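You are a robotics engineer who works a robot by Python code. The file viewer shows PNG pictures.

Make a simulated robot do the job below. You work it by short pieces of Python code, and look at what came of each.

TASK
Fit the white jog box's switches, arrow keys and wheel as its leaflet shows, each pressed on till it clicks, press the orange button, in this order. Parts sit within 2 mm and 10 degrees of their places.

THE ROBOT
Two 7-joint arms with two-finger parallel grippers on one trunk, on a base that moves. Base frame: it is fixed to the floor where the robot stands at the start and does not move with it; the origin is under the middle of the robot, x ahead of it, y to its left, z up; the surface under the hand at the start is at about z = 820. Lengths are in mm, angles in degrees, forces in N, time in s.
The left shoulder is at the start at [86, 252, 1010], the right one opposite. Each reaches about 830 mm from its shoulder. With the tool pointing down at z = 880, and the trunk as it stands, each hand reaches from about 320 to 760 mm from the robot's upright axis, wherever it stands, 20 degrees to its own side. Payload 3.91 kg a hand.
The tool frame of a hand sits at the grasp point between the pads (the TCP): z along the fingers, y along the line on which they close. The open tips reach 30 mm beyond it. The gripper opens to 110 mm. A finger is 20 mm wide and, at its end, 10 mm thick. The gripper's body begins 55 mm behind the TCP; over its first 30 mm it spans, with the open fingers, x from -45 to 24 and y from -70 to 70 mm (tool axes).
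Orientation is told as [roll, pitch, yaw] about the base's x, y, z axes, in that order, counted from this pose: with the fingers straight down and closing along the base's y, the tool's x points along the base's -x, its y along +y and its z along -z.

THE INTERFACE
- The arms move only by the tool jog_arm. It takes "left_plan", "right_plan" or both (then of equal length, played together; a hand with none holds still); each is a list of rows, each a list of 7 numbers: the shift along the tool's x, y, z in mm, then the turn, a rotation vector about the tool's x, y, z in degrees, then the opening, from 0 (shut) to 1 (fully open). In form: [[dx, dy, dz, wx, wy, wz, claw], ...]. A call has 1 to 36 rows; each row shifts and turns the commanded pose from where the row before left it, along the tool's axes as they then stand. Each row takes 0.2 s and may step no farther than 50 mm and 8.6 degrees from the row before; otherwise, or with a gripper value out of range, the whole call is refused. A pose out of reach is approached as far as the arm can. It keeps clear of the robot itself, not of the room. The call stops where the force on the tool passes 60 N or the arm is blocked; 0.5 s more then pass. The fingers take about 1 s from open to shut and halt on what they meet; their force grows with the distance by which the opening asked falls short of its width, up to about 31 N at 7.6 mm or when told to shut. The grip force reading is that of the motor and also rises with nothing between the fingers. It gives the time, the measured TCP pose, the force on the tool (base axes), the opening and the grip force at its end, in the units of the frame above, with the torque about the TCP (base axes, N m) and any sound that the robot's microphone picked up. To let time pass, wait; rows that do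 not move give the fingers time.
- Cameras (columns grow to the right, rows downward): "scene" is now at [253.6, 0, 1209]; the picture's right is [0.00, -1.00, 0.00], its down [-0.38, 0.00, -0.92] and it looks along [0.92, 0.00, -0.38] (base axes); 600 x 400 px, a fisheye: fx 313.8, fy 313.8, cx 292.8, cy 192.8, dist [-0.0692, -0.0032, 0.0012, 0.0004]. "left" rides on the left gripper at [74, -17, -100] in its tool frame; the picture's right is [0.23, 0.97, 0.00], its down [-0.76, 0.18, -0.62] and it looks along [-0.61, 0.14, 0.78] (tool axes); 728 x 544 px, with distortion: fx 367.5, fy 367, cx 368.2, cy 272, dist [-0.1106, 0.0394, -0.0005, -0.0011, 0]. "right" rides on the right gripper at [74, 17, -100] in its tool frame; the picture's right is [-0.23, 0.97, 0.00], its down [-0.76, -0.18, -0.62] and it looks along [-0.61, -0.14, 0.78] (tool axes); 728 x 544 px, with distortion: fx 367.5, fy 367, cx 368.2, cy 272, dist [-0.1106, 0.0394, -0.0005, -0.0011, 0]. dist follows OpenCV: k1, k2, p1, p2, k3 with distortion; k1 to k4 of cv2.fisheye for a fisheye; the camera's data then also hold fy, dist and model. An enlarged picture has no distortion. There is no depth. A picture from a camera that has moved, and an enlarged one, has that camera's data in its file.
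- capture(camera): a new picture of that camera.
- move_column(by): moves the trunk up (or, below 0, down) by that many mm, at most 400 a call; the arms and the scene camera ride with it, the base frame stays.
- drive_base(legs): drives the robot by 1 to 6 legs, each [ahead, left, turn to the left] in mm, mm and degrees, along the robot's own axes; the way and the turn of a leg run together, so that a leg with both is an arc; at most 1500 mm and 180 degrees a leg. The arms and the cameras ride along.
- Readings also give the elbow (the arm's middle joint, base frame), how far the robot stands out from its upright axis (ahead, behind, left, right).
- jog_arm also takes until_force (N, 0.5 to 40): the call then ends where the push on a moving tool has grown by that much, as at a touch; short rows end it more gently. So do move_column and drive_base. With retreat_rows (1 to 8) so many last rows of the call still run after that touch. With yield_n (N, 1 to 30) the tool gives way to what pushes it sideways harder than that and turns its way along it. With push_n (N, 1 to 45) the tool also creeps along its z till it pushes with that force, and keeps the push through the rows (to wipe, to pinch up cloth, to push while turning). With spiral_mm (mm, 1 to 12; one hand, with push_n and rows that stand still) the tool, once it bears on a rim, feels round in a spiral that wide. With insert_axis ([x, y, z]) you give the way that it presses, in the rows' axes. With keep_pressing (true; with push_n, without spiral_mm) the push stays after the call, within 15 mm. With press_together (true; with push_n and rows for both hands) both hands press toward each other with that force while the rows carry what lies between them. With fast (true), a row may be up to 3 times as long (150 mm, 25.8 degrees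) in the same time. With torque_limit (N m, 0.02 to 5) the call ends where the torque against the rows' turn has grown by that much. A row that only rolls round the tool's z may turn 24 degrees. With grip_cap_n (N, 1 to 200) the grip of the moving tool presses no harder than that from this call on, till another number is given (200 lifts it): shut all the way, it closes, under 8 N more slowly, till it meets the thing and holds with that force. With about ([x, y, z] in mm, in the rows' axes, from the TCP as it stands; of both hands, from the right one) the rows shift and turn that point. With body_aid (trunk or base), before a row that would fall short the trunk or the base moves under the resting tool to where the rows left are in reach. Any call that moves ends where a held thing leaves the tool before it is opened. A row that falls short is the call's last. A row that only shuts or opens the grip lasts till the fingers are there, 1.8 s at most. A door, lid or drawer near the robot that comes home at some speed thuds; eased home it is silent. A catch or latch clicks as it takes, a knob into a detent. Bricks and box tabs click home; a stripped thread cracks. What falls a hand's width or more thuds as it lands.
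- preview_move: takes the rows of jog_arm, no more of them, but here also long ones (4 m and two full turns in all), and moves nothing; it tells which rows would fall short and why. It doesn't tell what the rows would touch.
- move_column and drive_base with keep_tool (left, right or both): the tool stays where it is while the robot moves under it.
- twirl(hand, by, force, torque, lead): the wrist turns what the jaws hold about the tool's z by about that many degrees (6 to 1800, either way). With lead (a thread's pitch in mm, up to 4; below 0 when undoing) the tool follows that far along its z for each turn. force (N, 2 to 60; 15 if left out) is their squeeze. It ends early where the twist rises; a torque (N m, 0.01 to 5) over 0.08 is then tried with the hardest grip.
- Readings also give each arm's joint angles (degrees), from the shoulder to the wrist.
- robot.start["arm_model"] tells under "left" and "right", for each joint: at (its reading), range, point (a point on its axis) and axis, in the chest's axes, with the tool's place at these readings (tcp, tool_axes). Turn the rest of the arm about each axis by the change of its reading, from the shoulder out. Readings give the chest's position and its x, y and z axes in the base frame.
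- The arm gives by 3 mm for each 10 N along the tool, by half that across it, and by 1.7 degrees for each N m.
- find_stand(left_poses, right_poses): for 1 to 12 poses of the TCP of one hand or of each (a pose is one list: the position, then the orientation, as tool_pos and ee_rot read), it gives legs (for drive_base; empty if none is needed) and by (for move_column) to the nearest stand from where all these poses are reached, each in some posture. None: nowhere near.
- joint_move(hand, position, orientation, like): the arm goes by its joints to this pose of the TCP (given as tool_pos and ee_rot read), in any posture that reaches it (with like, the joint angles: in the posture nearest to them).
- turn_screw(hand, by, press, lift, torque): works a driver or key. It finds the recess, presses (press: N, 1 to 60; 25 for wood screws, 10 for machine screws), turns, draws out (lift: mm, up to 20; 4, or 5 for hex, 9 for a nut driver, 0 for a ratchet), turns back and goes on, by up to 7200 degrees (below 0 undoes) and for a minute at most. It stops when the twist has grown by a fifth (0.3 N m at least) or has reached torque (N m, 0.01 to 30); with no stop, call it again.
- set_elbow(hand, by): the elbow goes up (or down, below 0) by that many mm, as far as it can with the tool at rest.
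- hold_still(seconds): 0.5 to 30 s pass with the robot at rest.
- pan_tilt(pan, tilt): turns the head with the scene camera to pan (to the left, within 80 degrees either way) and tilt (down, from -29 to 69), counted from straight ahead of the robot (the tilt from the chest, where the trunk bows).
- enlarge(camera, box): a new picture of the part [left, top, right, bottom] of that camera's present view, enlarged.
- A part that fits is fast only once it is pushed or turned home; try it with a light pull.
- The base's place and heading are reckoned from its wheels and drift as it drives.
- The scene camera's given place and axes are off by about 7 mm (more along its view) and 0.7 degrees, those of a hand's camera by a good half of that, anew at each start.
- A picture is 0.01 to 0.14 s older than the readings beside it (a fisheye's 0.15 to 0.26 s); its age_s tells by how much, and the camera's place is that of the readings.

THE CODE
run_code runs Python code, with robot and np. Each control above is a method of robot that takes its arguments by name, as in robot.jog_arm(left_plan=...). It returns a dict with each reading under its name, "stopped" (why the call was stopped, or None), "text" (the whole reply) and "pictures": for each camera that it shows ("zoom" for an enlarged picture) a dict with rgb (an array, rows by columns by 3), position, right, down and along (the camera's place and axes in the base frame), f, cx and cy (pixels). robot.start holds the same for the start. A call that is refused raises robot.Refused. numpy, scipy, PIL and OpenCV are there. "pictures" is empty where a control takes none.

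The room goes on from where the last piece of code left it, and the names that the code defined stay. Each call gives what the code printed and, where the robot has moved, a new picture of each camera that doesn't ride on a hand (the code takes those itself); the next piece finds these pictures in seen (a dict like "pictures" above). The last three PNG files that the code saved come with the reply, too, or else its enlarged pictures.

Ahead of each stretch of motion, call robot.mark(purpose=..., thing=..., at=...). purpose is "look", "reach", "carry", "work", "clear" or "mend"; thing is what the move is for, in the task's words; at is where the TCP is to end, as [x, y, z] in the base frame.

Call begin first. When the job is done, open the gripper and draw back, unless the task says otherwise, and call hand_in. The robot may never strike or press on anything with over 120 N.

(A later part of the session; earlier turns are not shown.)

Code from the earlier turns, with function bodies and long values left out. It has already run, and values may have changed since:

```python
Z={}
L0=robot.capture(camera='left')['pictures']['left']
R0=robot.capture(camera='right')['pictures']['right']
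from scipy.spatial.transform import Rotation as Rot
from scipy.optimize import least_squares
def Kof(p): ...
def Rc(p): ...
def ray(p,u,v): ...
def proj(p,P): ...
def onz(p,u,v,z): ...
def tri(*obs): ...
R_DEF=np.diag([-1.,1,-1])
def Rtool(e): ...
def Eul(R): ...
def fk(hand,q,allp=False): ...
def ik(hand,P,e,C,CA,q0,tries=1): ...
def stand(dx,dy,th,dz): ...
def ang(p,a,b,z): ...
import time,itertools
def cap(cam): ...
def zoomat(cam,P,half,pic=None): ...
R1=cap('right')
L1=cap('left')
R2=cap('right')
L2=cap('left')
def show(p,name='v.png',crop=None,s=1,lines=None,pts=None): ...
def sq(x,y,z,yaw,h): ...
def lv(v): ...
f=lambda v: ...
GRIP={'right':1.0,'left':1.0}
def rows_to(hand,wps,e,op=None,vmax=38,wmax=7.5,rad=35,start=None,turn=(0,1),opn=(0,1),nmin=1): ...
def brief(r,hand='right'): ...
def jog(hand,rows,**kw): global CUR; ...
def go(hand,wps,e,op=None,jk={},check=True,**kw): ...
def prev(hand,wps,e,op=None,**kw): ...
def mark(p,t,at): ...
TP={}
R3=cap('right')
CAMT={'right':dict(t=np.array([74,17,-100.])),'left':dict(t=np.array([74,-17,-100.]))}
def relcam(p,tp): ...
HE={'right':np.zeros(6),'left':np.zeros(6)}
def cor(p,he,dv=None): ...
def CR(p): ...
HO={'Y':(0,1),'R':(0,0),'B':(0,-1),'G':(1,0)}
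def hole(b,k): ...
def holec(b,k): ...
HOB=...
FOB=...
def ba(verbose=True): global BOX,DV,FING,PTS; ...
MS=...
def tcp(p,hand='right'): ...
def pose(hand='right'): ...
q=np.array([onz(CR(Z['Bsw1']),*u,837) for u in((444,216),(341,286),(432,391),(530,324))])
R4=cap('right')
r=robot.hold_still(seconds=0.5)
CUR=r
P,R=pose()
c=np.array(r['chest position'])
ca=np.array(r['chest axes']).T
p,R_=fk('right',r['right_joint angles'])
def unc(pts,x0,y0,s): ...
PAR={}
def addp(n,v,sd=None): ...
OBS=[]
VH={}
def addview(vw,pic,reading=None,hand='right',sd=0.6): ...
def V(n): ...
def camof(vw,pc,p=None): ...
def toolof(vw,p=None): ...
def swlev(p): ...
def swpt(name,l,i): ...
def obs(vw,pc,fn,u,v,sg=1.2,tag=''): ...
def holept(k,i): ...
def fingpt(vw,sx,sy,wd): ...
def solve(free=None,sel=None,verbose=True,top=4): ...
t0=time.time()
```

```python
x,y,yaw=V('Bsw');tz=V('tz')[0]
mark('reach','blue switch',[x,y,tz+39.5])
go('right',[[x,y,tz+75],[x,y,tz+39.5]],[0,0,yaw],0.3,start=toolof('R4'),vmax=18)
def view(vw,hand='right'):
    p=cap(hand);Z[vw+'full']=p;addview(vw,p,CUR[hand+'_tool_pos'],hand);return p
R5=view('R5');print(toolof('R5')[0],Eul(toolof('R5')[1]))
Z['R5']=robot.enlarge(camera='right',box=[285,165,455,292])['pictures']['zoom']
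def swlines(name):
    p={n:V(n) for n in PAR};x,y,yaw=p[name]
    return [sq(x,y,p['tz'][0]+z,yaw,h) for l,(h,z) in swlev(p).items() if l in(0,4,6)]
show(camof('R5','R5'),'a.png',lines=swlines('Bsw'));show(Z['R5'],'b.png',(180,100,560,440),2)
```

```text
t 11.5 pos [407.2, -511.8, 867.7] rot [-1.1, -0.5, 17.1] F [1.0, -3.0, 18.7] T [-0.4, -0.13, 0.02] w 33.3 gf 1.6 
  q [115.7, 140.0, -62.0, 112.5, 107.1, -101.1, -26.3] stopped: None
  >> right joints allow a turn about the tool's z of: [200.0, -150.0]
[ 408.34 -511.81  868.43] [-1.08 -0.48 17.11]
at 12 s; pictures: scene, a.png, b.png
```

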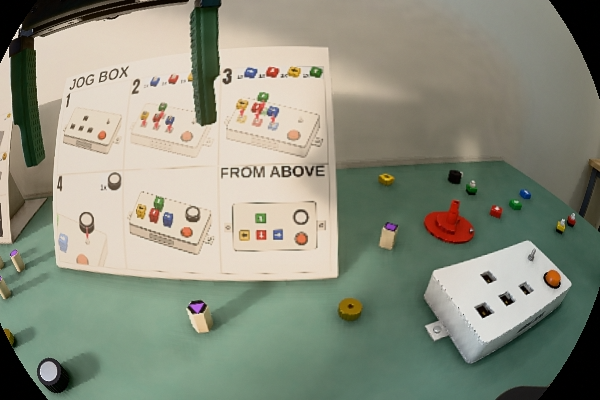

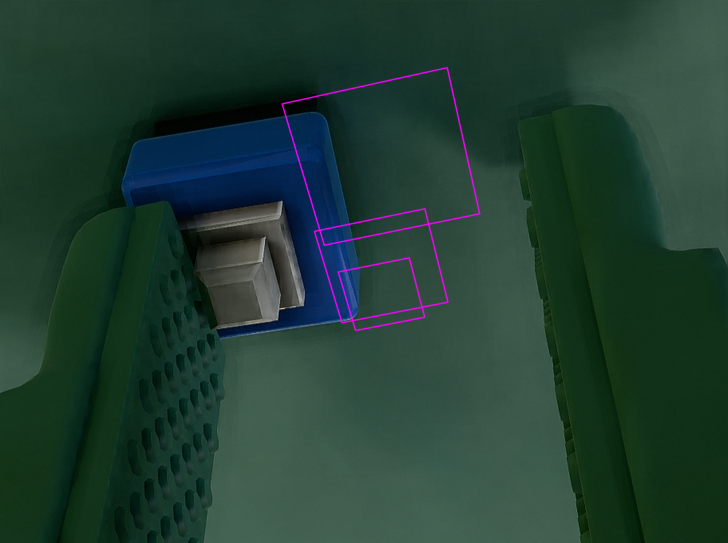

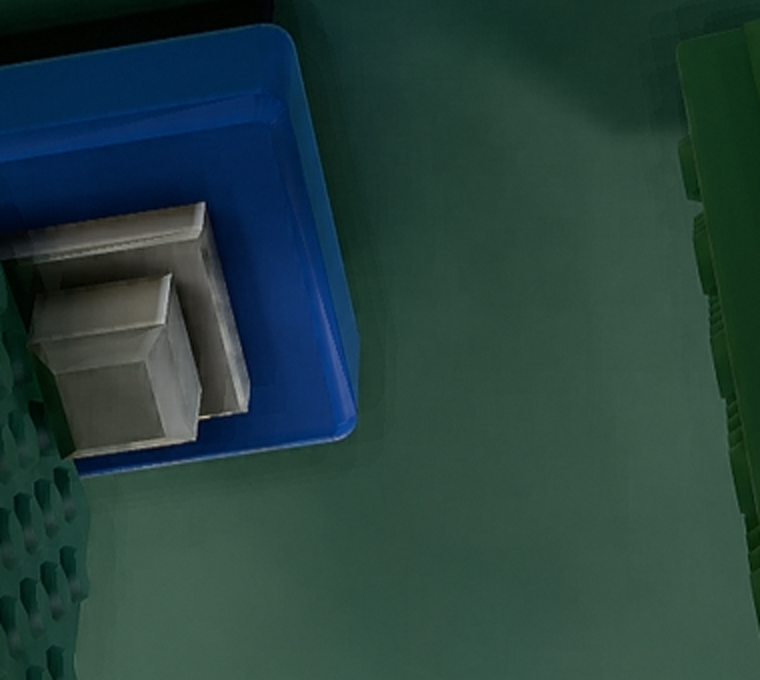

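```python
Z['R4full']=R4
print(CUR['text'])
for vw in('R4','R5'):
    p=camof(vw,vw+'full');show(p,vw+'.png',lines=swlines('Bsw'),pts=[[494.5,-289,869]])
print(np.array(rows_to('right',[[x,y,tz+75],[x,y,tz+39.5]],[0,0,yaw],0.3,start=toolof('R4'),vmax=18)))
```

```text
time: 11.5
left_tool_pos: [569.2, 160.7, 1070.0]
left_ee_rot: [-0.1, 4.6, 13.9]
left_contact_force: [0.5, 0.4, 0.6]
left_torque: [0.02, 0.03, -0.02]
left_grip_width: 110.0
left_finger_force: 0.0
left_joint angles: [169.3, 1.9, -82.2, 62.7, 127.5, -114.9, 72.5]
left_elbow: [411.2, 380.5, 1122.7]
right_tool_pos: [407.2, -511.8, 867.7]
right_ee_rot: [-1.1, -0.5, 17.1]
right_contact_force: [1.0, -3.0, 18.7]
right_torque: [-0.4, -0.13, 0.02]
right_grip_width: 33.3
right_finger_force: 1.6
right_joint angles: [115.7, 140.0, -62.0, 112.5, 107.1, -101.1, -26.3]
right_elbow: [113.4, -435.8, 985.6]
right joints allow a turn about the tool's z of: [200.0, -150.0]
trunk travel left (down, up): [-172.0, 343.0]
robot x, y, heading: [114.4, 63.8, 14.1]
stands out: [532.0, 324.0, 313.0, 687.0]
chest position: [201.5, 89.1, 923.4]
chest axes: [[0.7369, 0.1811, -0.6514], [-0.2396, 0.9709, -0.0012], [0.6322, 0.1569, 0.7588]]
head pan, tilt: [-26.9, 27.9]
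[[ 1.14 -0.69  3.08  0.01 -0.02  0.04  0.3 ]
 [ 2.95 -1.78  8.26  0.04 -0.06  0.11  0.3 ]
 [ 2.13 -1.33 14.26  0.06 -0.1   0.17  0.3 ]
 [-0.04 -0.04 14.55  0.06 -0.1   0.17  0.3 ]
 [-0.01 -0.01  8.95  0.04 -0.06  0.11  0.3 ]
 [-0.   -0.    3.36  0.01 -0.02  0.04  0.3 ]]
at 12 s; pictures: R4.png, R5.png
```

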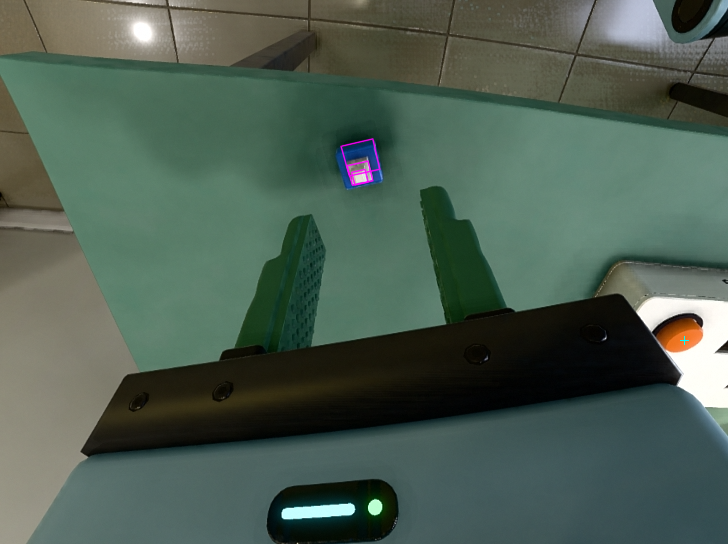

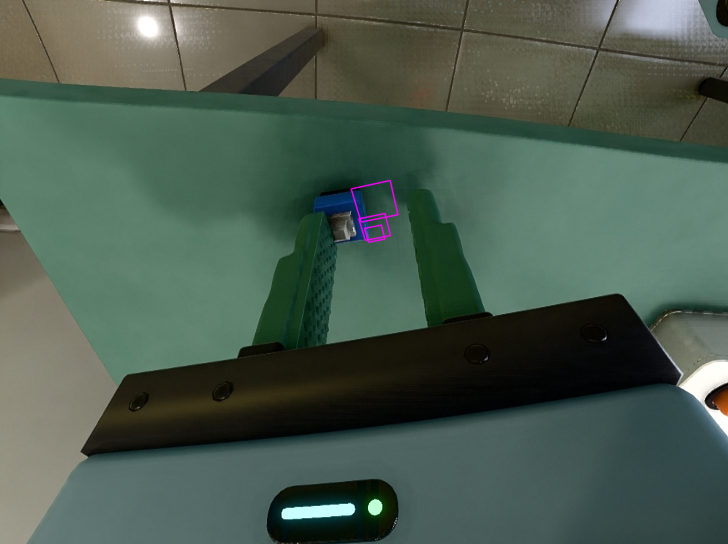

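```python
p4=camof('R4','R4full');p5=camof('R5','R5full')
print('edge4',[onz(p4,u,v,823) for u,v in((2,59),(300,74),(700,130))])
print('edge5',[onz(p5,u,v,823) for u,v in((2,95),(300,108),(700,157))])
for P in (onz(p4,620,262,823),onz(p4,690,272,823)):print(P,proj(p5,P))
show(p4,'a.png',(580,240,728,400),4);show(p5,'b.png',(580,280,728,440),4)
q=np.array([onz(camof('R5','R5'),*u,823) for u in((154,124),(317,98))]);print('base front edge',q,np.linalg.norm(q[0]-q[1]))
print(sq(*V('Bsw')[:2],823,V('Bsw')[2],8.86))
```

```text
edge4 [array([ 366.25, -690.14,  823.  ]), array([ 366.23, -542.56,  823.  ]), array([ 374.39, -323.03,  823.  ])]
edge5 [array([ 367.14, -664.34,  823.  ]), array([ 367.64, -542.62,  823.  ]), array([ 373.52, -370.06,  823.  ])]
[ 466.3  -324.85  823.  ] [[673.01 311.52]]
[ 471.19 -264.83  823.  ] [[756.54 321.36]]
base front edge [[ 404.62 -535.15  823.  ]
 [ 400.46 -517.97  823.  ]] 17.67093407300923
[[ 413.11 -499.52  823.  ]
 [ 396.17 -504.73  823.  ]
 [ 401.38 -521.67  823.  ]
 [ 418.32 -516.46  823.  ]
 [ 413.11 -499.52  823.  ]]
at 12 s; pictures: a.png, b.png
```

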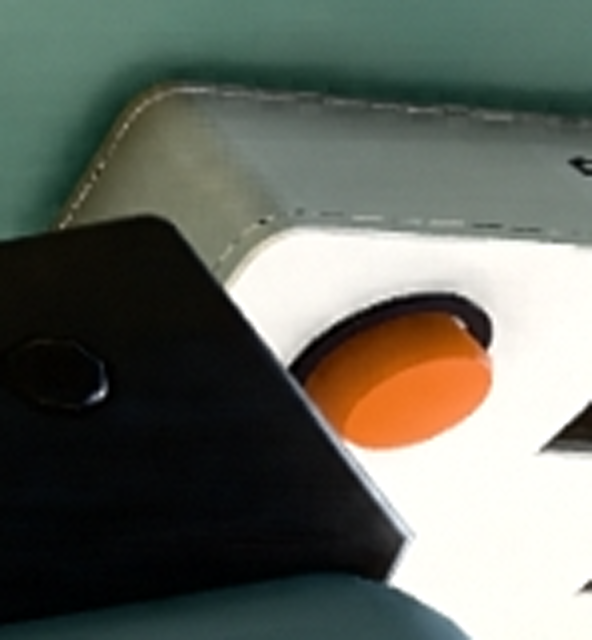

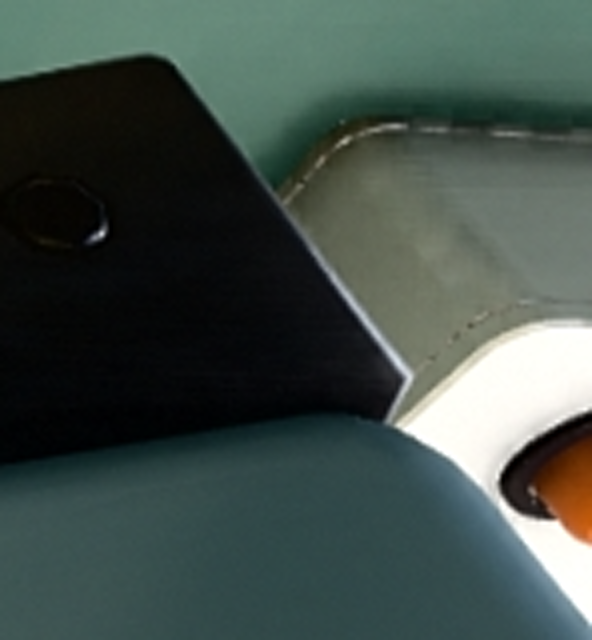

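```python
addp('Bsw2',[411,-524.5,13.6]);addp('dep',[3])
def swptd(name,l,i):
    def f(p):
        h,z=swlev(p)[l];x,y,yaw=p[name];return sq(x,y,p['tz'][0]+z-(p['dep'][0] if l>=4 else 0),yaw,h)[i]
    return f
for l,i,u,v in unc([(3,1,203,203),(4,1,201,234),(4,0,248,411),(5,2,40,294),(5,1,169,274),(6,2,30,343),(6,1,162,324),(6,0,196,439),(6,3,74,458),(7,2,55,375),(7,1,146,361)],180,100,2)+[(0,2,154,124),(0,1,317,98)]:obs('R5','R5',swptd('Bsw2',l,i),u,v,1.2,'B%d%d'%(l,i))
obs('R5','R5',fingpt('R5',1,-1,33.3),169,202,3,'fing');obs('R5','R5',fingpt('R5',1,1,33.3),519,121,3,'fing');obs('R5','R5',fingpt('R5',-1,-1,33.3),225,355,6,'fing')
solve()
P,R=toolof('R5');print('tip',P+R@[0,-17,30],'step',V('tz')+V('sw')[5]-V('dep'))
```

```text
heright [ 0.2  -0.52  0.42  0.61  0.1  -6.98] sd [0.16 0.15 0.1  0.45 0.5  0.81]
box [ 509.85 -188.62  859.35   -1.51   10.16   42.1 ] sd [0.85 0.74 1.69 0.15 0.06 0.24]
fing [ 9.73  0.83 30.04] sd [0.12 0.23 0.3 ]
tz [820.52] sd [2.07]
sw [ 8.94  5.45  3.43  2.25 15.84 21.73 26.61 27.94] sd [0.1  0.06 0.04 0.05 0.19 0.2  0.24 0.26]
Bsw [ 407.98 -510.61   17.09] sd [1.1  0.66 0.33]
Ysw [ 604.9  -525.45   26.96] sd [1.58 1.88 0.49]
Rsw [ 606.73 -598.22  -50.3 ] sd [1.65 2.49 0.46]
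shaft [ 549.42 -290.08  874.93] sd [0.97 0.58 1.7 ]
dvR2 [-0.01 -0.02  0.02 -0.05 -0.06 -0.33] sd [0.07 0.08 0.07 0.53 0.55 0.53]
dvR3 [ 0.02  0.02 -0.02 -0.98 -1.08 -0.91] sd [0.07 0.08 0.07 0.53 0.55 0.51]
dvR4 [ 0.   -0.   -0.   -0.77 -1.07 -1.2 ] sd [0.08 0.08 0.08 0.6  0.6  0.57]
dvR5 [-0.03  0.01 -0.   -1.14  0.01 -0.16] sd [0.08 0.08 0.08 0.6  0.6  0.63]
Bsw2 [ 412.56 -524.82   14.31] sd [1.27 0.66 0.43]
dep [3.59] sd [0.27]
rms 0.85 [('R5', 'B63', np.float64(3.9)), ('R5', 'B01', np.float64(2.4)), ('R5', 'B31', np.float64(2.3)), ('R3sw', 'R41', np.float64(1.6))]
tip [ 413.73 -528.59  839.32] step [838.66]
at 12 s; pictures: none, as the robot has not moved
```

```python
x,y,yaw=V('Bsw2');tz=V('tz')[0]
mark('mend','blue switch',[x,y,882])
st_=(np.array([407.25,-510.6,862.2]),Rtool([0,0,17.1]))
go('right',[[407.25,-510.6,882],[x,y,882]],[0,0,yaw],0.3,start=st_,vmax=8,rad=6,turn=(0.5,1))
R6=view('R6');print(toolof('R6')[0],Eul(toolof('R6')[1]))
Z['R6']=robot.enlarge(camera='right',box=[285,140,455,267])['pictures']['zoom']
show(camof('R6','R6'),'a.png',lines=swlines('Bsw2'))
```

```text
t 13.2 pos [413.2, -524.6, 878.9] rot [0.0, -0.2, 14.6] F [-0.2, -0.6, -0.1] T [0.0, -0.01, 0.02] w 33.0 gf 0.1 
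  q [114.4, 137.9, -60.1, 107.7, 107.7, -103.5, -25.7] stopped: None
  >> right joints allow a turn about the tool's z of: [200.0, -150.0]
[ 413.31 -524.86  880.02] [-0.01 -0.19 14.75]
at 13 s; pictures: scene, a.png
```

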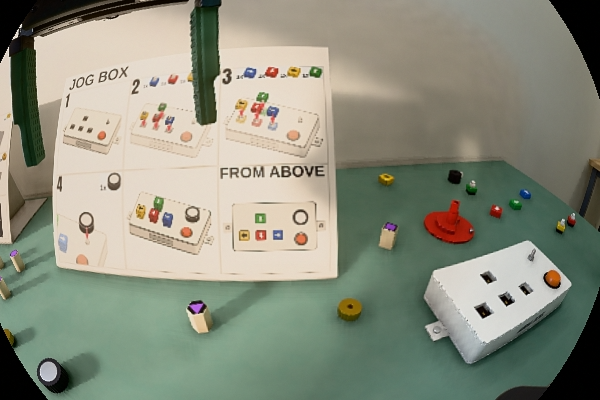

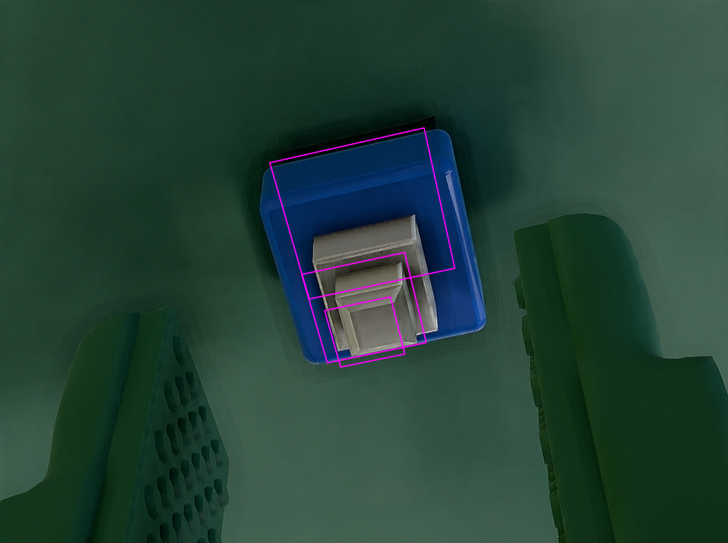

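```python
addp('Bsw3',V('Bsw2'))
for l,i,u,v in [(3,2,314,236),(3,1,415,215),(4,2,313,264),(4,1,413,241),(4,0,438,331),(6,2,336,296),(6,1,402,281),(0,1,436,117)]:obs('R6','R6',swpt('Bsw3',l,i),u,v,2,'B%d%d'%(l,i))
solve(['Bsw3'],lambda o:o[0]=='R6')
x,y,yaw=V('Bsw3')
mark('reach','blue switch',[x,y,tz+39.5])
go('right',[[x,y,tz+39.5]],[0,0,yaw],0.3,start=toolof('R6'),vmax=6,jk=dict(until_force=4))
R7=view('R7');print(toolof('R7')[0],Eul(toolof('R7')[1]))
Z['R7']=robot.enlarge(camera='right',box=[285,165,455,292])['pictures']['zoom']
show(camof('R7','R7'),'a.png',lines=swlines('Bsw3'))
```

```text
Bsw3 [ 411.19 -523.64   14.26] sd [0.09 0.09 0.73]
rms 1.05 [('R6', 'B41', np.float64(1.7)), ('R6', 'B61', np.float64(1.7)), ('R6', 'B62', np.float64(1.1)), ('R6', 'B42', np.float64(1.0))]
t 14.9 pos [410.0, -523.6, 861.9] rot [-0.1, -0.1, 14.2] F [1.1, 0.8, -0.1] T [0.02, 0.03, 0.03] w 33.0 gf 0.1 
  q [115.6, 138.7, -63.5, 109.7, 106.4, -101.0, -25.1] stopped: None
  >> right joints allow a turn about the tool's z of: [200.0, -150.0]
[ 411.01 -523.67  862.85] [-0.14 -0.21 14.16]
at 15 s; pictures: scene, a.png
```

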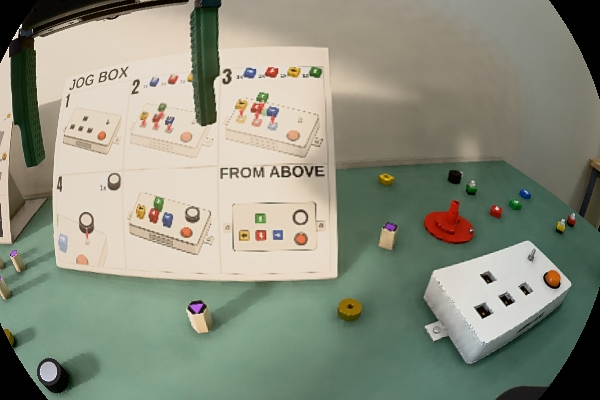

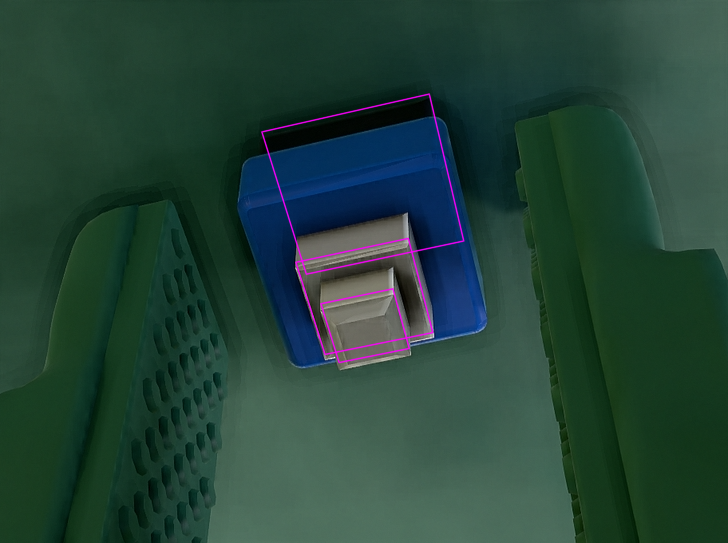

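```python
jog('right',[[0,0,2.4,0,0,0,0.3],[0,0,0,0,0,0,0.3],[0,0,0,0,0,0,0]])
R8=view('R8');print(toolof('R8')[0],Eul(toolof('R8')[1]))
Z['R8']=robot.enlarge(camera='right',box=[310,175,432,266])['pictures']['zoom']
show(camof('R8','R8'),'a.png',lines=swlines('Bsw3'));show(Z['R8'],'b.png')
```

```text
t 16.0 pos [410.9, -522.7, 859.3] rot [-0.1, -0.1, 14.2] F [0.8, 0.0, 0.0] T [-0.04, -0.01, 0.01] w 19.8 gf 30.8 
  q [115.7, 138.7, -64.0, 109.9, 106.2, -100.7, -25.1] stopped: None
  >> left_mean force: [0.08, -0.11, 0.14]
  >> right_mean force: [-0.13, -0.05, 0.01]
  >> right joints allow a turn about the tool's z of: [200.0, -150.0]
[ 411.6  -522.92  859.26] [-0.07 -0.15 14.29]
at 16 s; pictures: scene, a.png, b.png
```

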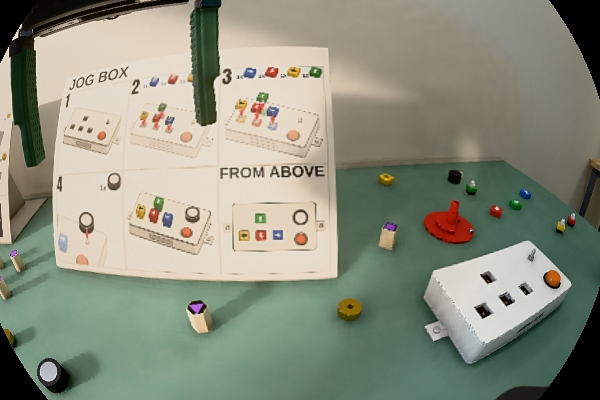

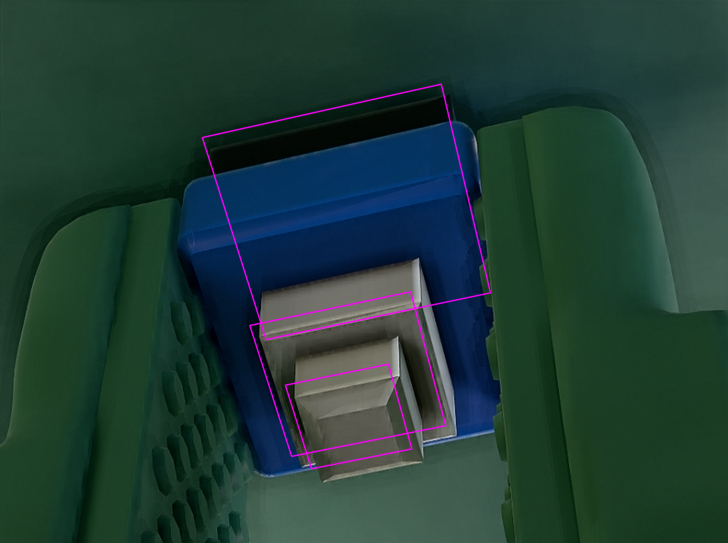

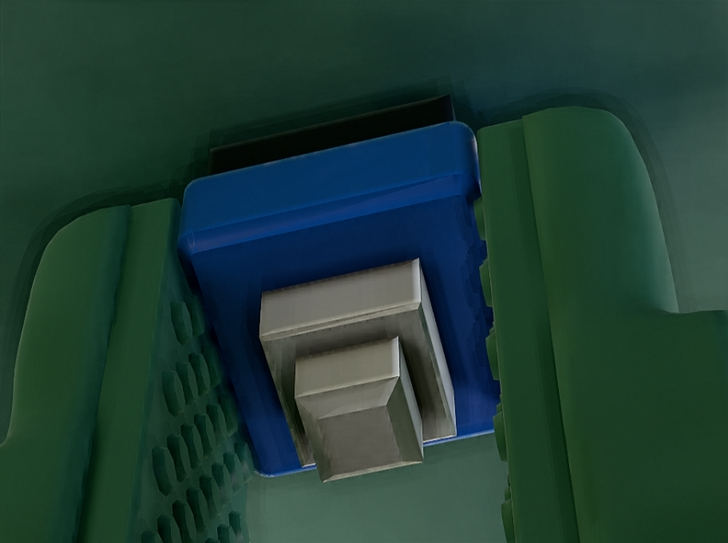

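```python
def heldsw(vw,name,l,i):
    # name=[hx,hy,hz,dyaw]: bottom centre in tool frame; model axes: X=-tool x, Y=tool y, Z=-tool z
    def f(p):
        h,z=swlev(p)[l];hx,hy,hz,dy=p[name][:4];P,R=toolof(vw,p)
        return P+R@(np.array([hx,hy,hz])+R_DEF@sq(0,0,z,dy,h)[i])
    return f
addp('hB',[0,0,38.8,0],[3,0.3,0.8,1])
pts=[(0,2,209,150),(0,1,451,95),(3,2,262,291),(3,1,418,258),(4,2,259,337),(4,1,420,304),(4,0,456,436),(4,3,302,467),(5,2,296,358),(5,1,398,336),(6,2,295,398),(6,1,399,376),(6,0,423,461),(6,3,322,482),(7,2,317,418),(7,1,386,405)]
for l,i,u,v in pts:obs('R8','R8',heldsw('R8','hB',l,i),u,v,1.5,'B%d%d'%(l,i))
obs('R8','R8',fingpt('R8',1,-1,19.8),179,198,4,'fing');obs('R8','R8',fingpt('R8',1,1,19.8),477,129,4,'fing')
solve(verbose=['heright','box','tz','sw','hB','fing'])
hB=hole(V('box'),'B');print(hB)
P,R=toolof('R8');byaw=V('box')[3]
tgt=hB+[0,0,V('hB')[2]+14]
prev('right',[P+[0,0,50],[470,-330,950],tgt+[0,0,22],tgt],[0,0,byaw],0,start=(P,R))
```

```text
heright [ 0.21 -0.53  0.42  0.63  0.08 -6.84] sd [0.15 0.13 0.1  0.37 0.44 0.63]
box [ 510.04 -188.41  858.65   -1.51   10.18   42.19] sd [0.73 0.69 1.36 0.15 0.06 0.21]
fing [ 9.72  0.79 30.06] sd [0.11 0.16 0.3 ]
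tz [819.44] sd [1.15]
sw [ 9.02  5.46  3.45  2.27 15.81 21.74 26.64 27.92] sd [0.07 0.04 0.03 0.04 0.15 0.15 0.17 0.19]
hB [-0.4  -0.1  38.61  0.27] sd [0.41 0.12 0.68 0.26]
rms 0.83 [('R5', 'B63', np.float64(3.9)), ('R5', 'B01', np.float64(2.3)), ('R5', 'B31', np.float64(2.1)), ('R3sw', 'R51', np.float64(1.7))]
[ 508.92 -230.58  858.65]
13 rows every row is in reach
at 16 s; pictures: scene
```

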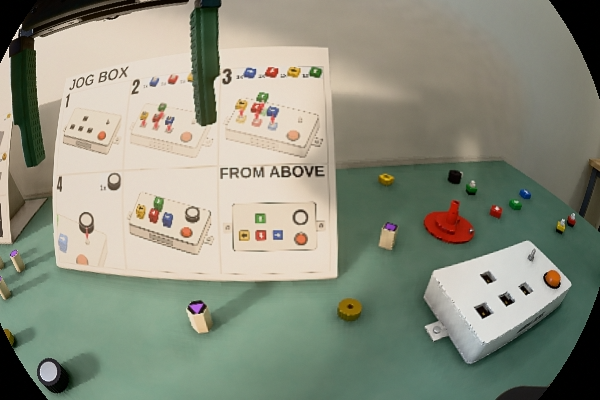

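```python
tgt=hB+[0,0,V('hB')[2]+18]
mark('carry','blue switch',hB+[0,0,31])
go('right',[P+[0,0,70],[475,-330,950],tgt+[0,0,30],tgt],[0,0,byaw],0,start=(P,R),vmax=36)
R9=view('R9');print(tgt,toolof('R9')[0],Eul(toolof('R9')[1]))
Z['R9']=robot.enlarge(camera='right',box=[300,130,600,354])['pictures']['zoom']
Z['R9b']=robot.enlarge(camera='right',box=[305,155,435,252])['pictures']['zoom']
hl=lambda:[holec(V('box'),k) for k in HO]
show(camof('R9','R9'),'a.png',lines=hl());show(Z['R9b'],'b.png')
```

```text
t 19.2 pos [508.2, -232.9, 913.8] rot [0.0, 0.4, -1.7] F [0.1, 0.0, 0.7] T [0.0, 0.01, -0.04] w 19.8 gf 30.9 
  q [69.6, 130.5, -6.9, 133.0, 134.0, -84.9, 43.2] stopped: None
  >> right joints allow a turn about the tool's z of: [140.0, -240.0]
[ 508.92 -230.58  915.26] [ 508.22 -232.03  914.14] [ 0.09  0.46 -1.74]
at 19 s; pictures: scene, a.png, b.png
```

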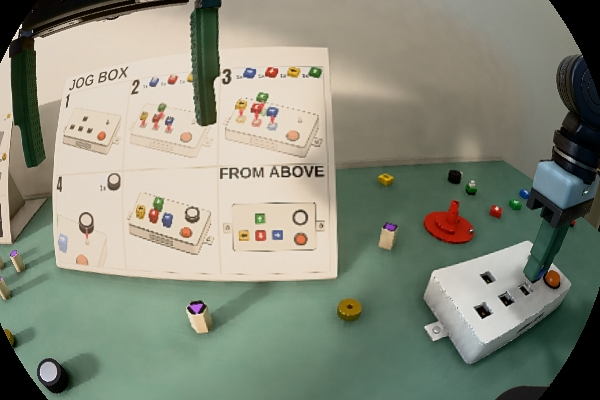

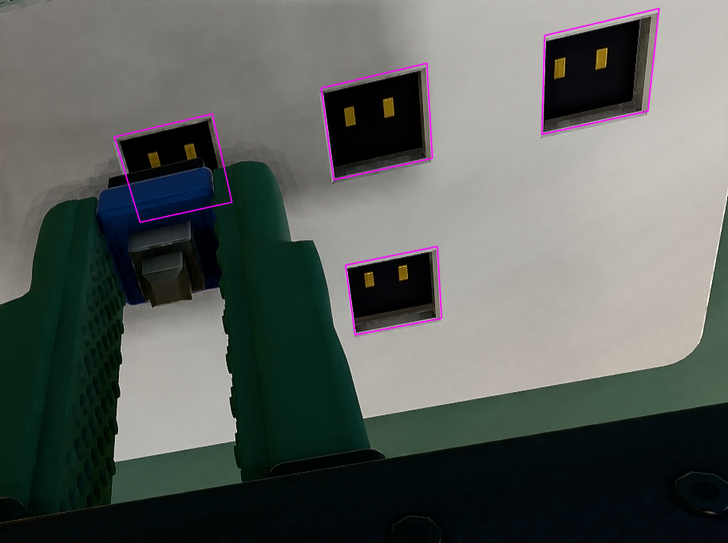

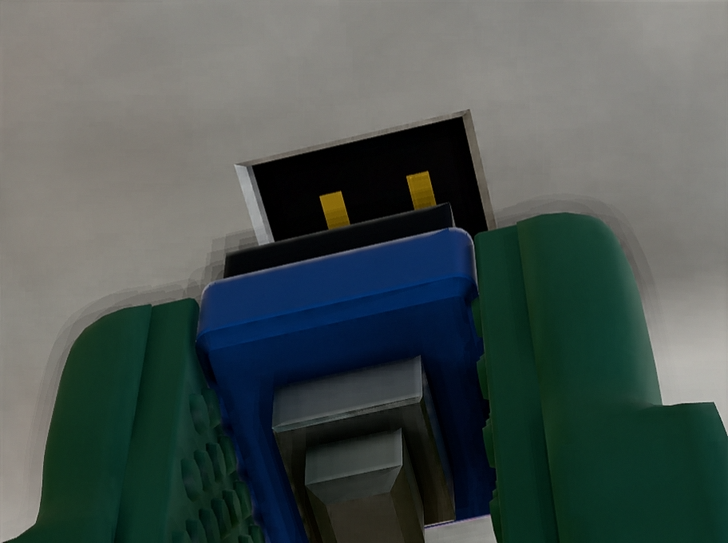

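```python
Z['R9c']=robot.enlarge(camera='right',box=[415,125,575,245])['pictures']['zoom']
Z['R9d']=robot.enlarge(camera='right',box=[400,190,522,281])['pictures']['zoom']
show(Z['R9c'],'a.png');show(Z['R9d'],'b.png')
```

```text
at 19 s; pictures: a.png, b.png
```

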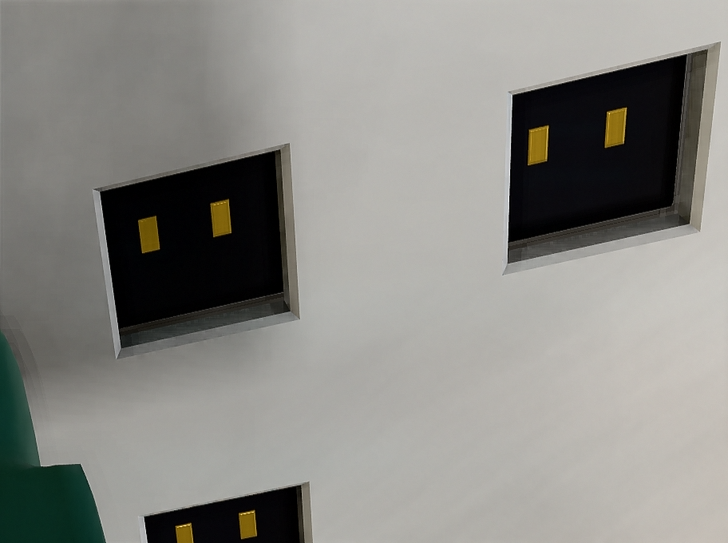

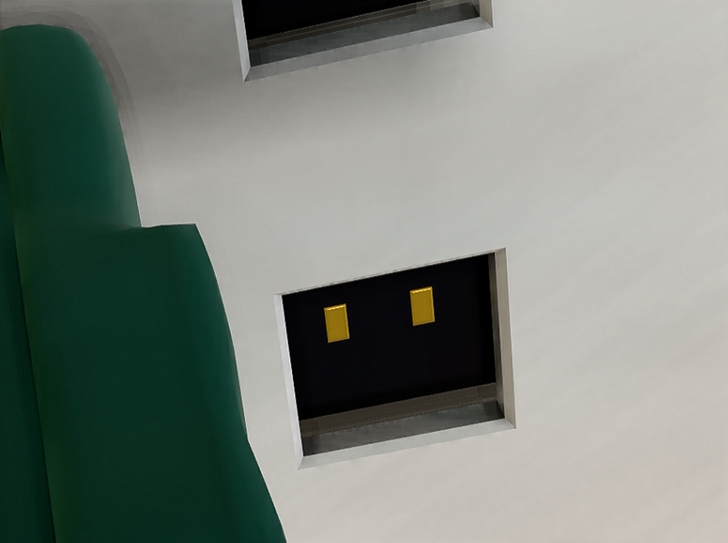

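```python
for pc,k,i,u,v in [('R9b','B',2,234,164),('R9b','B',1,470,109),('R9c','R',2,93,189),('R9c','R',1,289,143),('R9c','R',0,299,319),('R9c','R',3,116,359),('R9c','Y',2,508,91),('R9c','Y',1,720,42),('R9c','Y',0,700,231),('R9c','Y',3,502,275),('R9d','G',2,274,294),('R9d','G',1,505,247),('R9d','G',0,516,428),('R9d','G',3,297,469)]:obs('R9',pc,holept(k,i),u,v,1.2,k+str(i))
for l,i,u,v in [(0,2,225,254),(0,1,451,203),(3,2,275,387),(3,1,420,355),(4,2,272,430),(4,1,422,399),(4,0,454,519),(5,2,305,449),(5,1,401,428),(6,2,304,487),(6,1,402,466)]:obs('R9','R9b',heldsw('R9','hB',l,i),u,v,1.5,'hB%d%d'%(l,i))
solve(verbose=['heright','box','tz','sw','hB','fing','dvR9'])
def relhole(vw,k,hn):
    P,R=toolof(vw);b=P+R@V(hn)[:3];return hole(V('box'),k)-b,Eul(R)
print(relhole('R9','B','hB'))
```

```text
heright [ 0.07 -0.54  0.44  0.67 -0.28 -6.94] sd [0.11 0.12 0.09 0.33 0.35 0.63]
box [ 510.27 -188.66  859.23   -1.53   10.18   42.11] sd [0.57 0.5  1.04 0.13 0.05 0.18]
fing [ 9.73  0.81 30.05] sd [0.11 0.16 0.29]
tz [819.75] sd [1.07]
sw [ 9.04  5.46  3.45  2.27 15.76 21.69 26.58 27.85] sd [0.06 0.03 0.03 0.04 0.14 0.15 0.16 0.19]
hB [-0.46 -0.11 38.62  0.27] sd [0.4  0.12 0.67 0.22]
dvR9 [ 0.01  0.02  0.01 -0.13 -0.73 -0.62] sd [0.07 0.07 0.06 0.43 0.44 0.47]
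rms 0.85 [('R5', 'B63', np.float64(3.9)), ('R5', 'B31', np.float64(2.3)), ('R5', 'B01', np.float64(2.3)), ('R9b', 'hB52', np.float64(1.8))]
(array([  0.92,   1.13, -15.98]), array([ 0.1 ,  0.48, -1.73]))
at 19 s; pictures: none, as the robot has not moved
```

```python
def target(k,hn,gap,yaw0=0):
    e=[0,0,V('box')[3]+yaw0-V(hn)[3]];return hole(V('box'),k)+[0,0,gap]-Rtool(e)@V(hn)[:3],e
T,e=target('B','hB',3.0)
go('right',[T],e,0,start=toolof('R9'),vmax=4.5,jk=dict(until_force=3))
R10=view('R10');print(T,toolof('R10')[0])
Z['R10']=robot.enlarge(camera='right',box=[305,155,435,252])['pictures']['zoom']
Z['R10c']=robot.enlarge(camera='right',box=[420,135,610,300])['pictures']['zoom']
show(camof('R10','R10'),'a.png');show(Z['R10c'],'b.png')
```

```text
t 20.7 pos [510.1, -231.4, 900.8] rot [-0.2, -0.1, -1.8] F [-0.3, 0.0, -0.1] T [0.01, 0.02, -0.02] w 19.8 gf 31.1 
  q [69.1, 129.9, -8.0, 134.5, 132.1, -82.8, 44.2] stopped: None
  >> right joints allow a turn about the tool's z of: [140.0, -240.0]
[ 508.69 -230.63  900.85] [ 510.18 -231.    901.24]
at 21 s; pictures: scene, a.png, b.png
```

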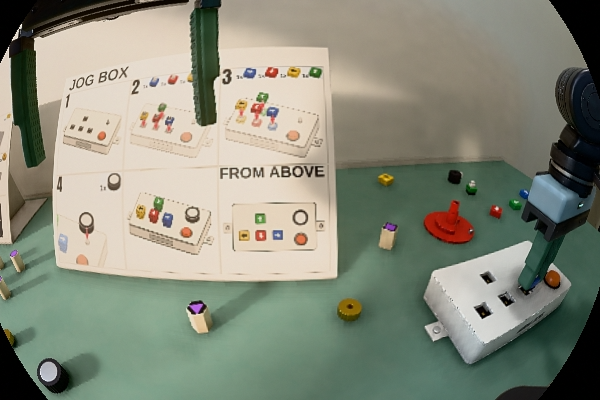

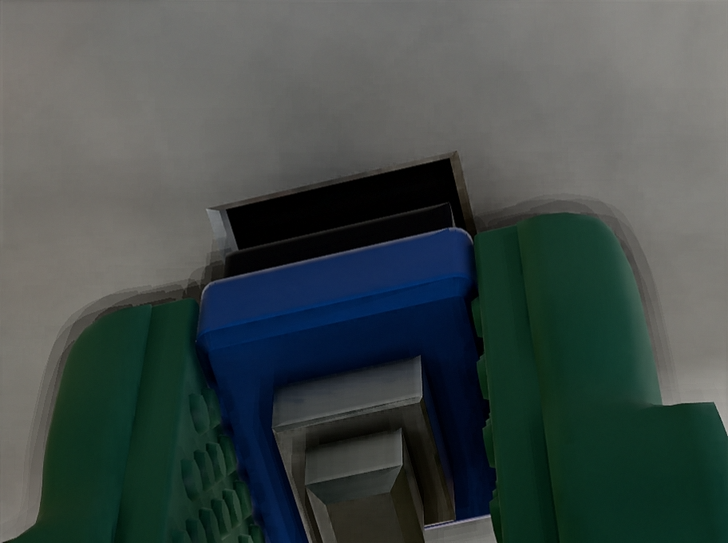

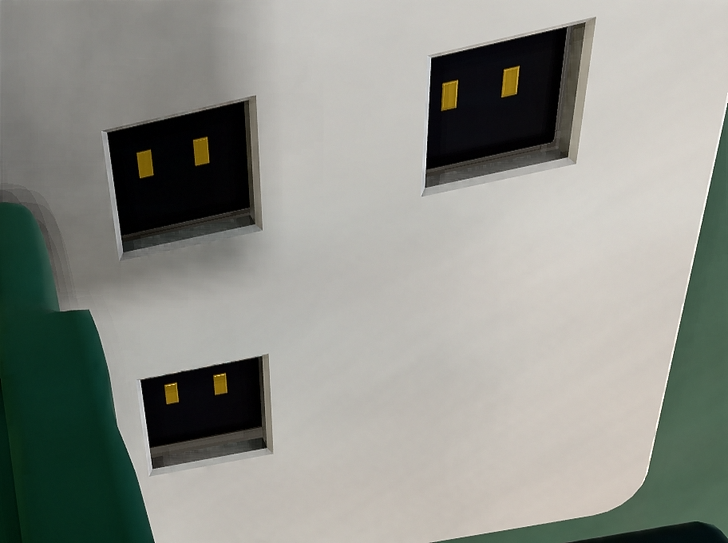

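```python
for pc,k,i,u,v in [('R10','B',2,206,209),('R10','B',1,457,150),('R10c','R',2,101,130),('R10c','R',1,256,95),('R10c','R',0,263,230),('R10c','R',3,119,260),('R10c','Y',2,428,54),('R10c','Y',1,596,17),('R10c','Y',0,576,163),('R10c','Y',3,421,196),('R10c','G',2,137,379),('R10c','G',1,269,353),('R10c','G',0,273,453),('R10c','G',3,150,475)]:obs('R10',pc,holept(k,i),u,v,1.2,k+str(i))
solve(verbose=['heright','box','tz','hB','dvR10'])
print(relhole('R10','B','hB'))
```

```text
heright [ 0.05 -0.54  0.44  0.66 -0.33 -6.97] sd [0.1  0.11 0.09 0.31 0.33 0.62]
box [ 510.3  -188.76  859.26   -1.5    10.18   42.1 ] sd [0.52 0.41 0.92 0.13 0.04 0.17]
tz [819.79] sd [1.06]
hB [-0.45 -0.11 38.62  0.27] sd [0.4  0.12 0.66 0.22]
dvR10 [ 0.03 -0.01 -0.05 -0.21 -0.18 -0.37] sd [0.07 0.07 0.06 0.37 0.39 0.4 ]
rms 0.83 [('R5', 'B63', np.float64(3.9)), ('R5', 'B31', np.float64(2.3)), ('R5', 'B01', np.float64(2.3)), ('R9b', 'hB52', np.float64(1.8))]
(array([-1.37,  0.14, -3.44]), array([-0.1 , -0.12, -1.74]))
at 21 s; pictures: none, as the robot has not moved
```

```python
def drow(vw_or_R,d,op,w=(0,0,0)):
    R=toolof(vw_or_R)[1] if isinstance(vw_or_R,str) else vw_or_R
    return [float(x) for x in np.r_[R.T@np.array(d,float),R.T@np.array(w,float),op]]
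mark('work','blue switch',hole(V('box'),'B')+[0,0,31])
rows=[drow('R10',d,0) for d in ([-1.0,0.1,-0.6],[-0.5,0.05,-0.8],[0,0,-1],[0,0,-1.5],[0,0,-2],[0,0,-2],[0,0,-2],[0,0,-2])]
jog('right',rows,until_force=7)
R11=view('R11');print(toolof('R11')[0])
Z['R11']=robot.enlarge(camera='right',box=[305,155,435,252])['pictures']['zoom']
Z['S11']=zoomat('scene',hole(V('box'),'B')+[0,0,10],25)
```

```text
t 22.6 pos [508.3, -231.3, 897.5] rot [-0.3, -0.2, -1.8] F [1.4, -0.6, -0.4] T [-0.03, -0.03, 0.0] w 19.8 gf 30.6 
  q [69.4, 129.7, -8.5, 135.4, 131.6, -82.3, 44.7] stopped: stopped in row 7 (right hand): the force on the tool changed by as much as was asked; the commanded pose now lies on the row's line, as far along as the tool got
  >> right joints allow a turn about the tool's z of: [140.0, -240.0]
  >> stopped in row 7 (right hand): the force on the tool changed by as much as was asked; the commanded pose now lies on the row's line, as far along as the tool got
[ 508.26 -230.64  897.15]
at 23 s; pictures: scene, 096_zoom.png, 098_zoom.png
```

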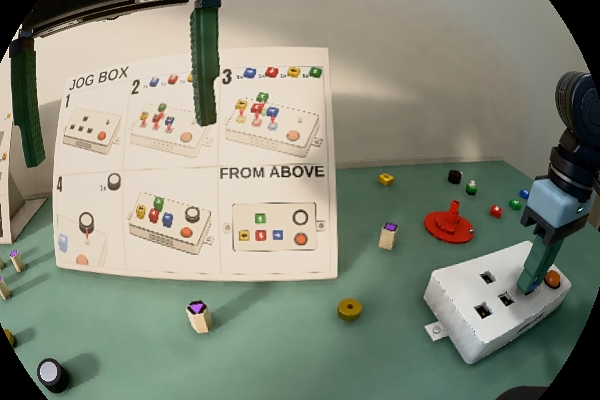

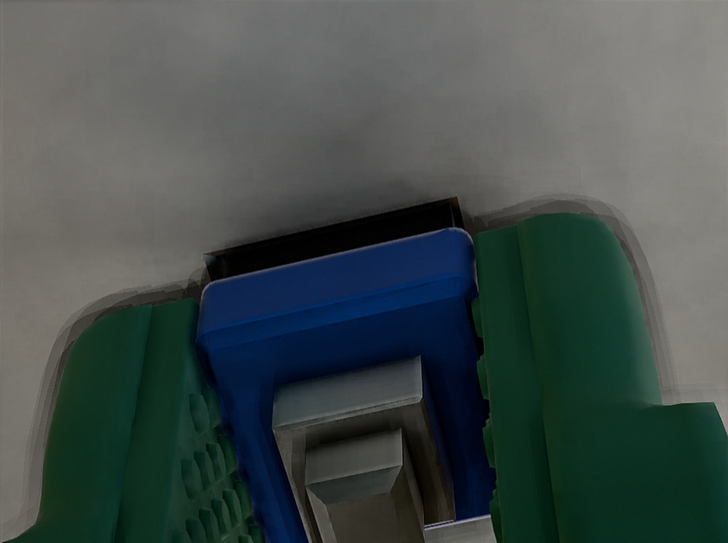

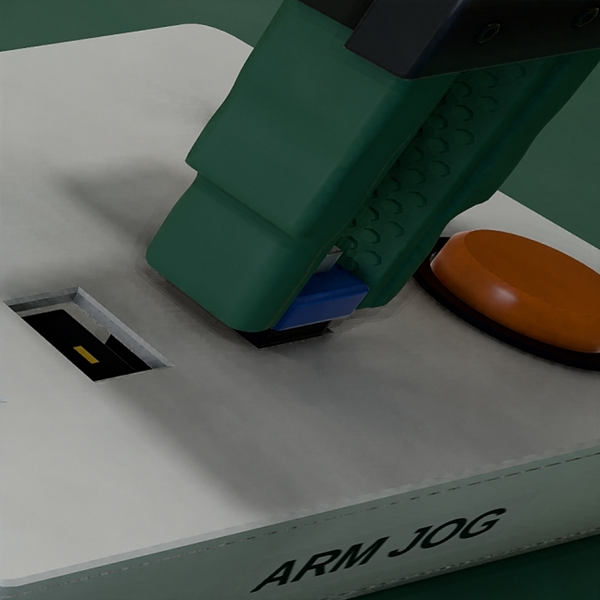

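```python
jog('right',[[0,0,0,0,0,0,0]]*3,push_n=25,spiral_mm=2)
R12=view('R12');print(toolof('R12')[0])
Z['R12']=robot.enlarge(camera='right',box=[305,155,435,252])['pictures']['zoom']
Z['S12']=zoomat('scene',hole(V('box'),'B')+[0,0,10],25)
```

```text
t 24.9 pos [509.7, -231.8, 891.1] rot [-0.2, -0.5, -1.9] F [-1.3, -0.5, 3.4] T [-0.01, 0.06, 0.01] w 19.8 gf 31.0 
  q [69.5, 129.2, -9.4, 136.0, 130.5, -81.5, 45.1] stopped: stopped in row 3 (right hand): it sank and bears again, or is held from two sides; the commanded pose is now the measured one
  >> left_mean force: [-0.11, 0.1, 0.0]
  >> right_mean force: [1.47, -0.38, 9.49]
  >> right joints allow a turn about the tool's z of: [140.0, -240.0]
  >> the right tool went since the first touch: [0.4, -0.2, -5.9]
  >> heard: snap
  >> stopped in row 3 (right hand): it sank and bears again, or is held from two sides; the commanded pose is now the measured one
[ 510.03 -231.25  891.2 ]
at 25 s; pictures: scene, 102_zoom.png, 104_zoom.png
```

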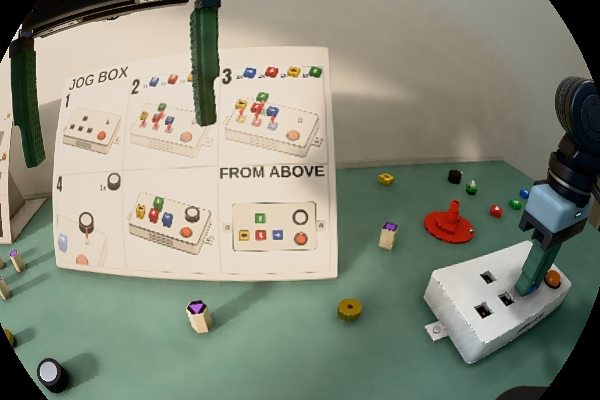

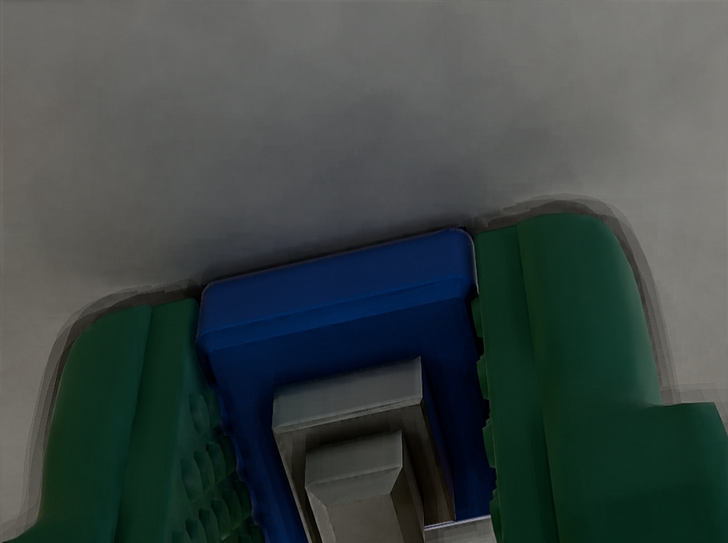

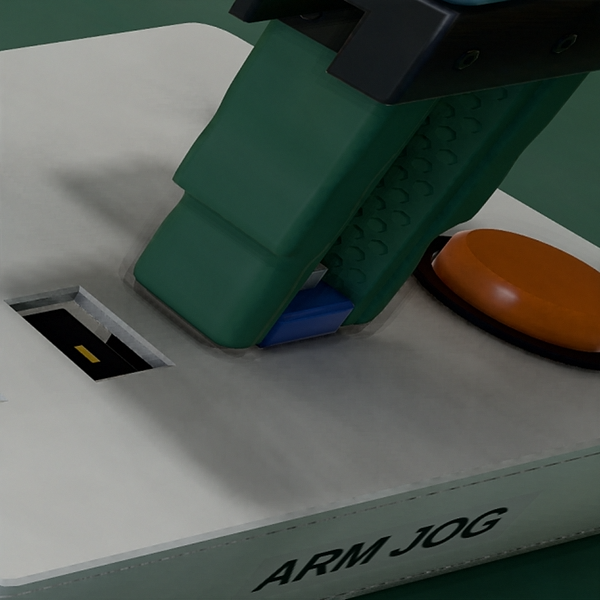

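```python
mark('work','blue switch',toolof('R12')[0]+[0,0,1])
jog('right',[[0,0,-1.5,0,0,0,0],[0,0,-1.3,0,0,0,0],[0,0,0,0,0,0,0],[0,0,0,0,0,0,0]])
print(pose()[0])
Z['S13']=zoomat('scene',hole(V('box'),'B')+[0,0,10],25)
```

```text
t 25.9 pos [509.7, -231.9, 891.1] rot [-0.2, -0.5, -1.9] F [-0.8, 0.8, -6.7] T [0.01, 0.01, 0.02] w 19.8 gf 30.8 
  q [69.7, 129.3, -9.5, 136.1, 130.6, -81.5, 45.1] stopped: None
  >> left_mean force: [-0.24, 0.23, 0.11]
  >> right_mean force: [-0.9, 0.51, -5.27]
  >> right joints allow a turn about the tool's z of: [140.0, -240.0]
[ 510.32 -230.71  891.36]
at 26 s; pictures: scene, 109_zoom.png
```

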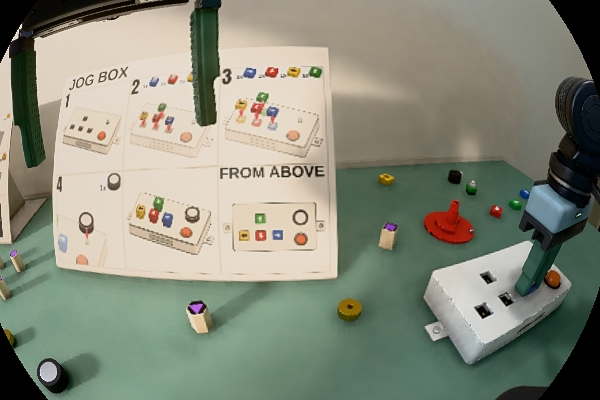

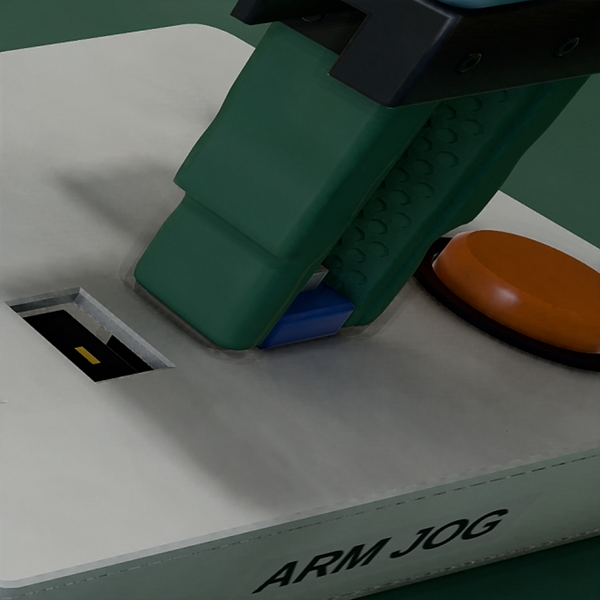

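```python
def release(hand,op,rise=(3,6,8,10)):
    return [[0,0,0,0,0,0,op]]+[[0,0,-float(d),0,0,0,op] for d in rise]
P,R=pose()
mark('clear','blue switch',P+[0,0,29])
jog('right',release('right',0.3))
R13=view('R13');Z['R13']=robot.enlarge(camera='right',box=[300,130,600,354])['pictures']['zoom']
x,y,yaw=V('Rsw');P,R=toolof('R13');print(P)
mark('reach','red switch',[x,y,tz+39.5])
GRIP['right']=0.38
go('right',[P+[0,-10,35],[x-10,y+40,950],[x,y,900]],[0,0,yaw+90],0.38,start=(P,R),vmax=40,rad=45)
R14=view('R14');print(toolof('R14')[0],Eul(toolof('R14')[1]))
Z['R14']=zoomat('right',[x,y,835],61,R14)
show(Z['R13'],'b.png');show(camof('R14','R14'),'a.png',lines=swlines('Rsw'));show(R14,'R.png')
```

```text
t 28.0 pos [509.0, -232.1, 919.7] rot [-0.2, -0.5, -1.9] F [-0.4, -0.7, -0.4] T [-0.01, 0.03, 0.01] w 32.8 gf 0.0 
  q [69.6, 130.5, -5.8, 132.4, 134.2, -85.4, 43.4] stopped: None
  >> right joints allow a turn about the tool's z of: [140.0, -240.0]
[ 509.3  -231.05  920.44]
t 31.1 pos [606.0, -599.5, 900.7] rot [0.1, 0.0, 39.3] F [-0.1, 0.7, 0.4] T [0.02, 0.01, 0.0] w 42.0 gf 0.2 
  q [61.6, 112.0, -22.3, 60.6, 108.0, -100.2, -61.4] stopped: None
  >> right joints allow a turn about the tool's z of: [250.0, -110.0]
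[ 606.17 -599.51  900.86] [ 0.09  0.04 39.2 ]
at 31 s; pictures: scene, b.png, a.png, R.png
```

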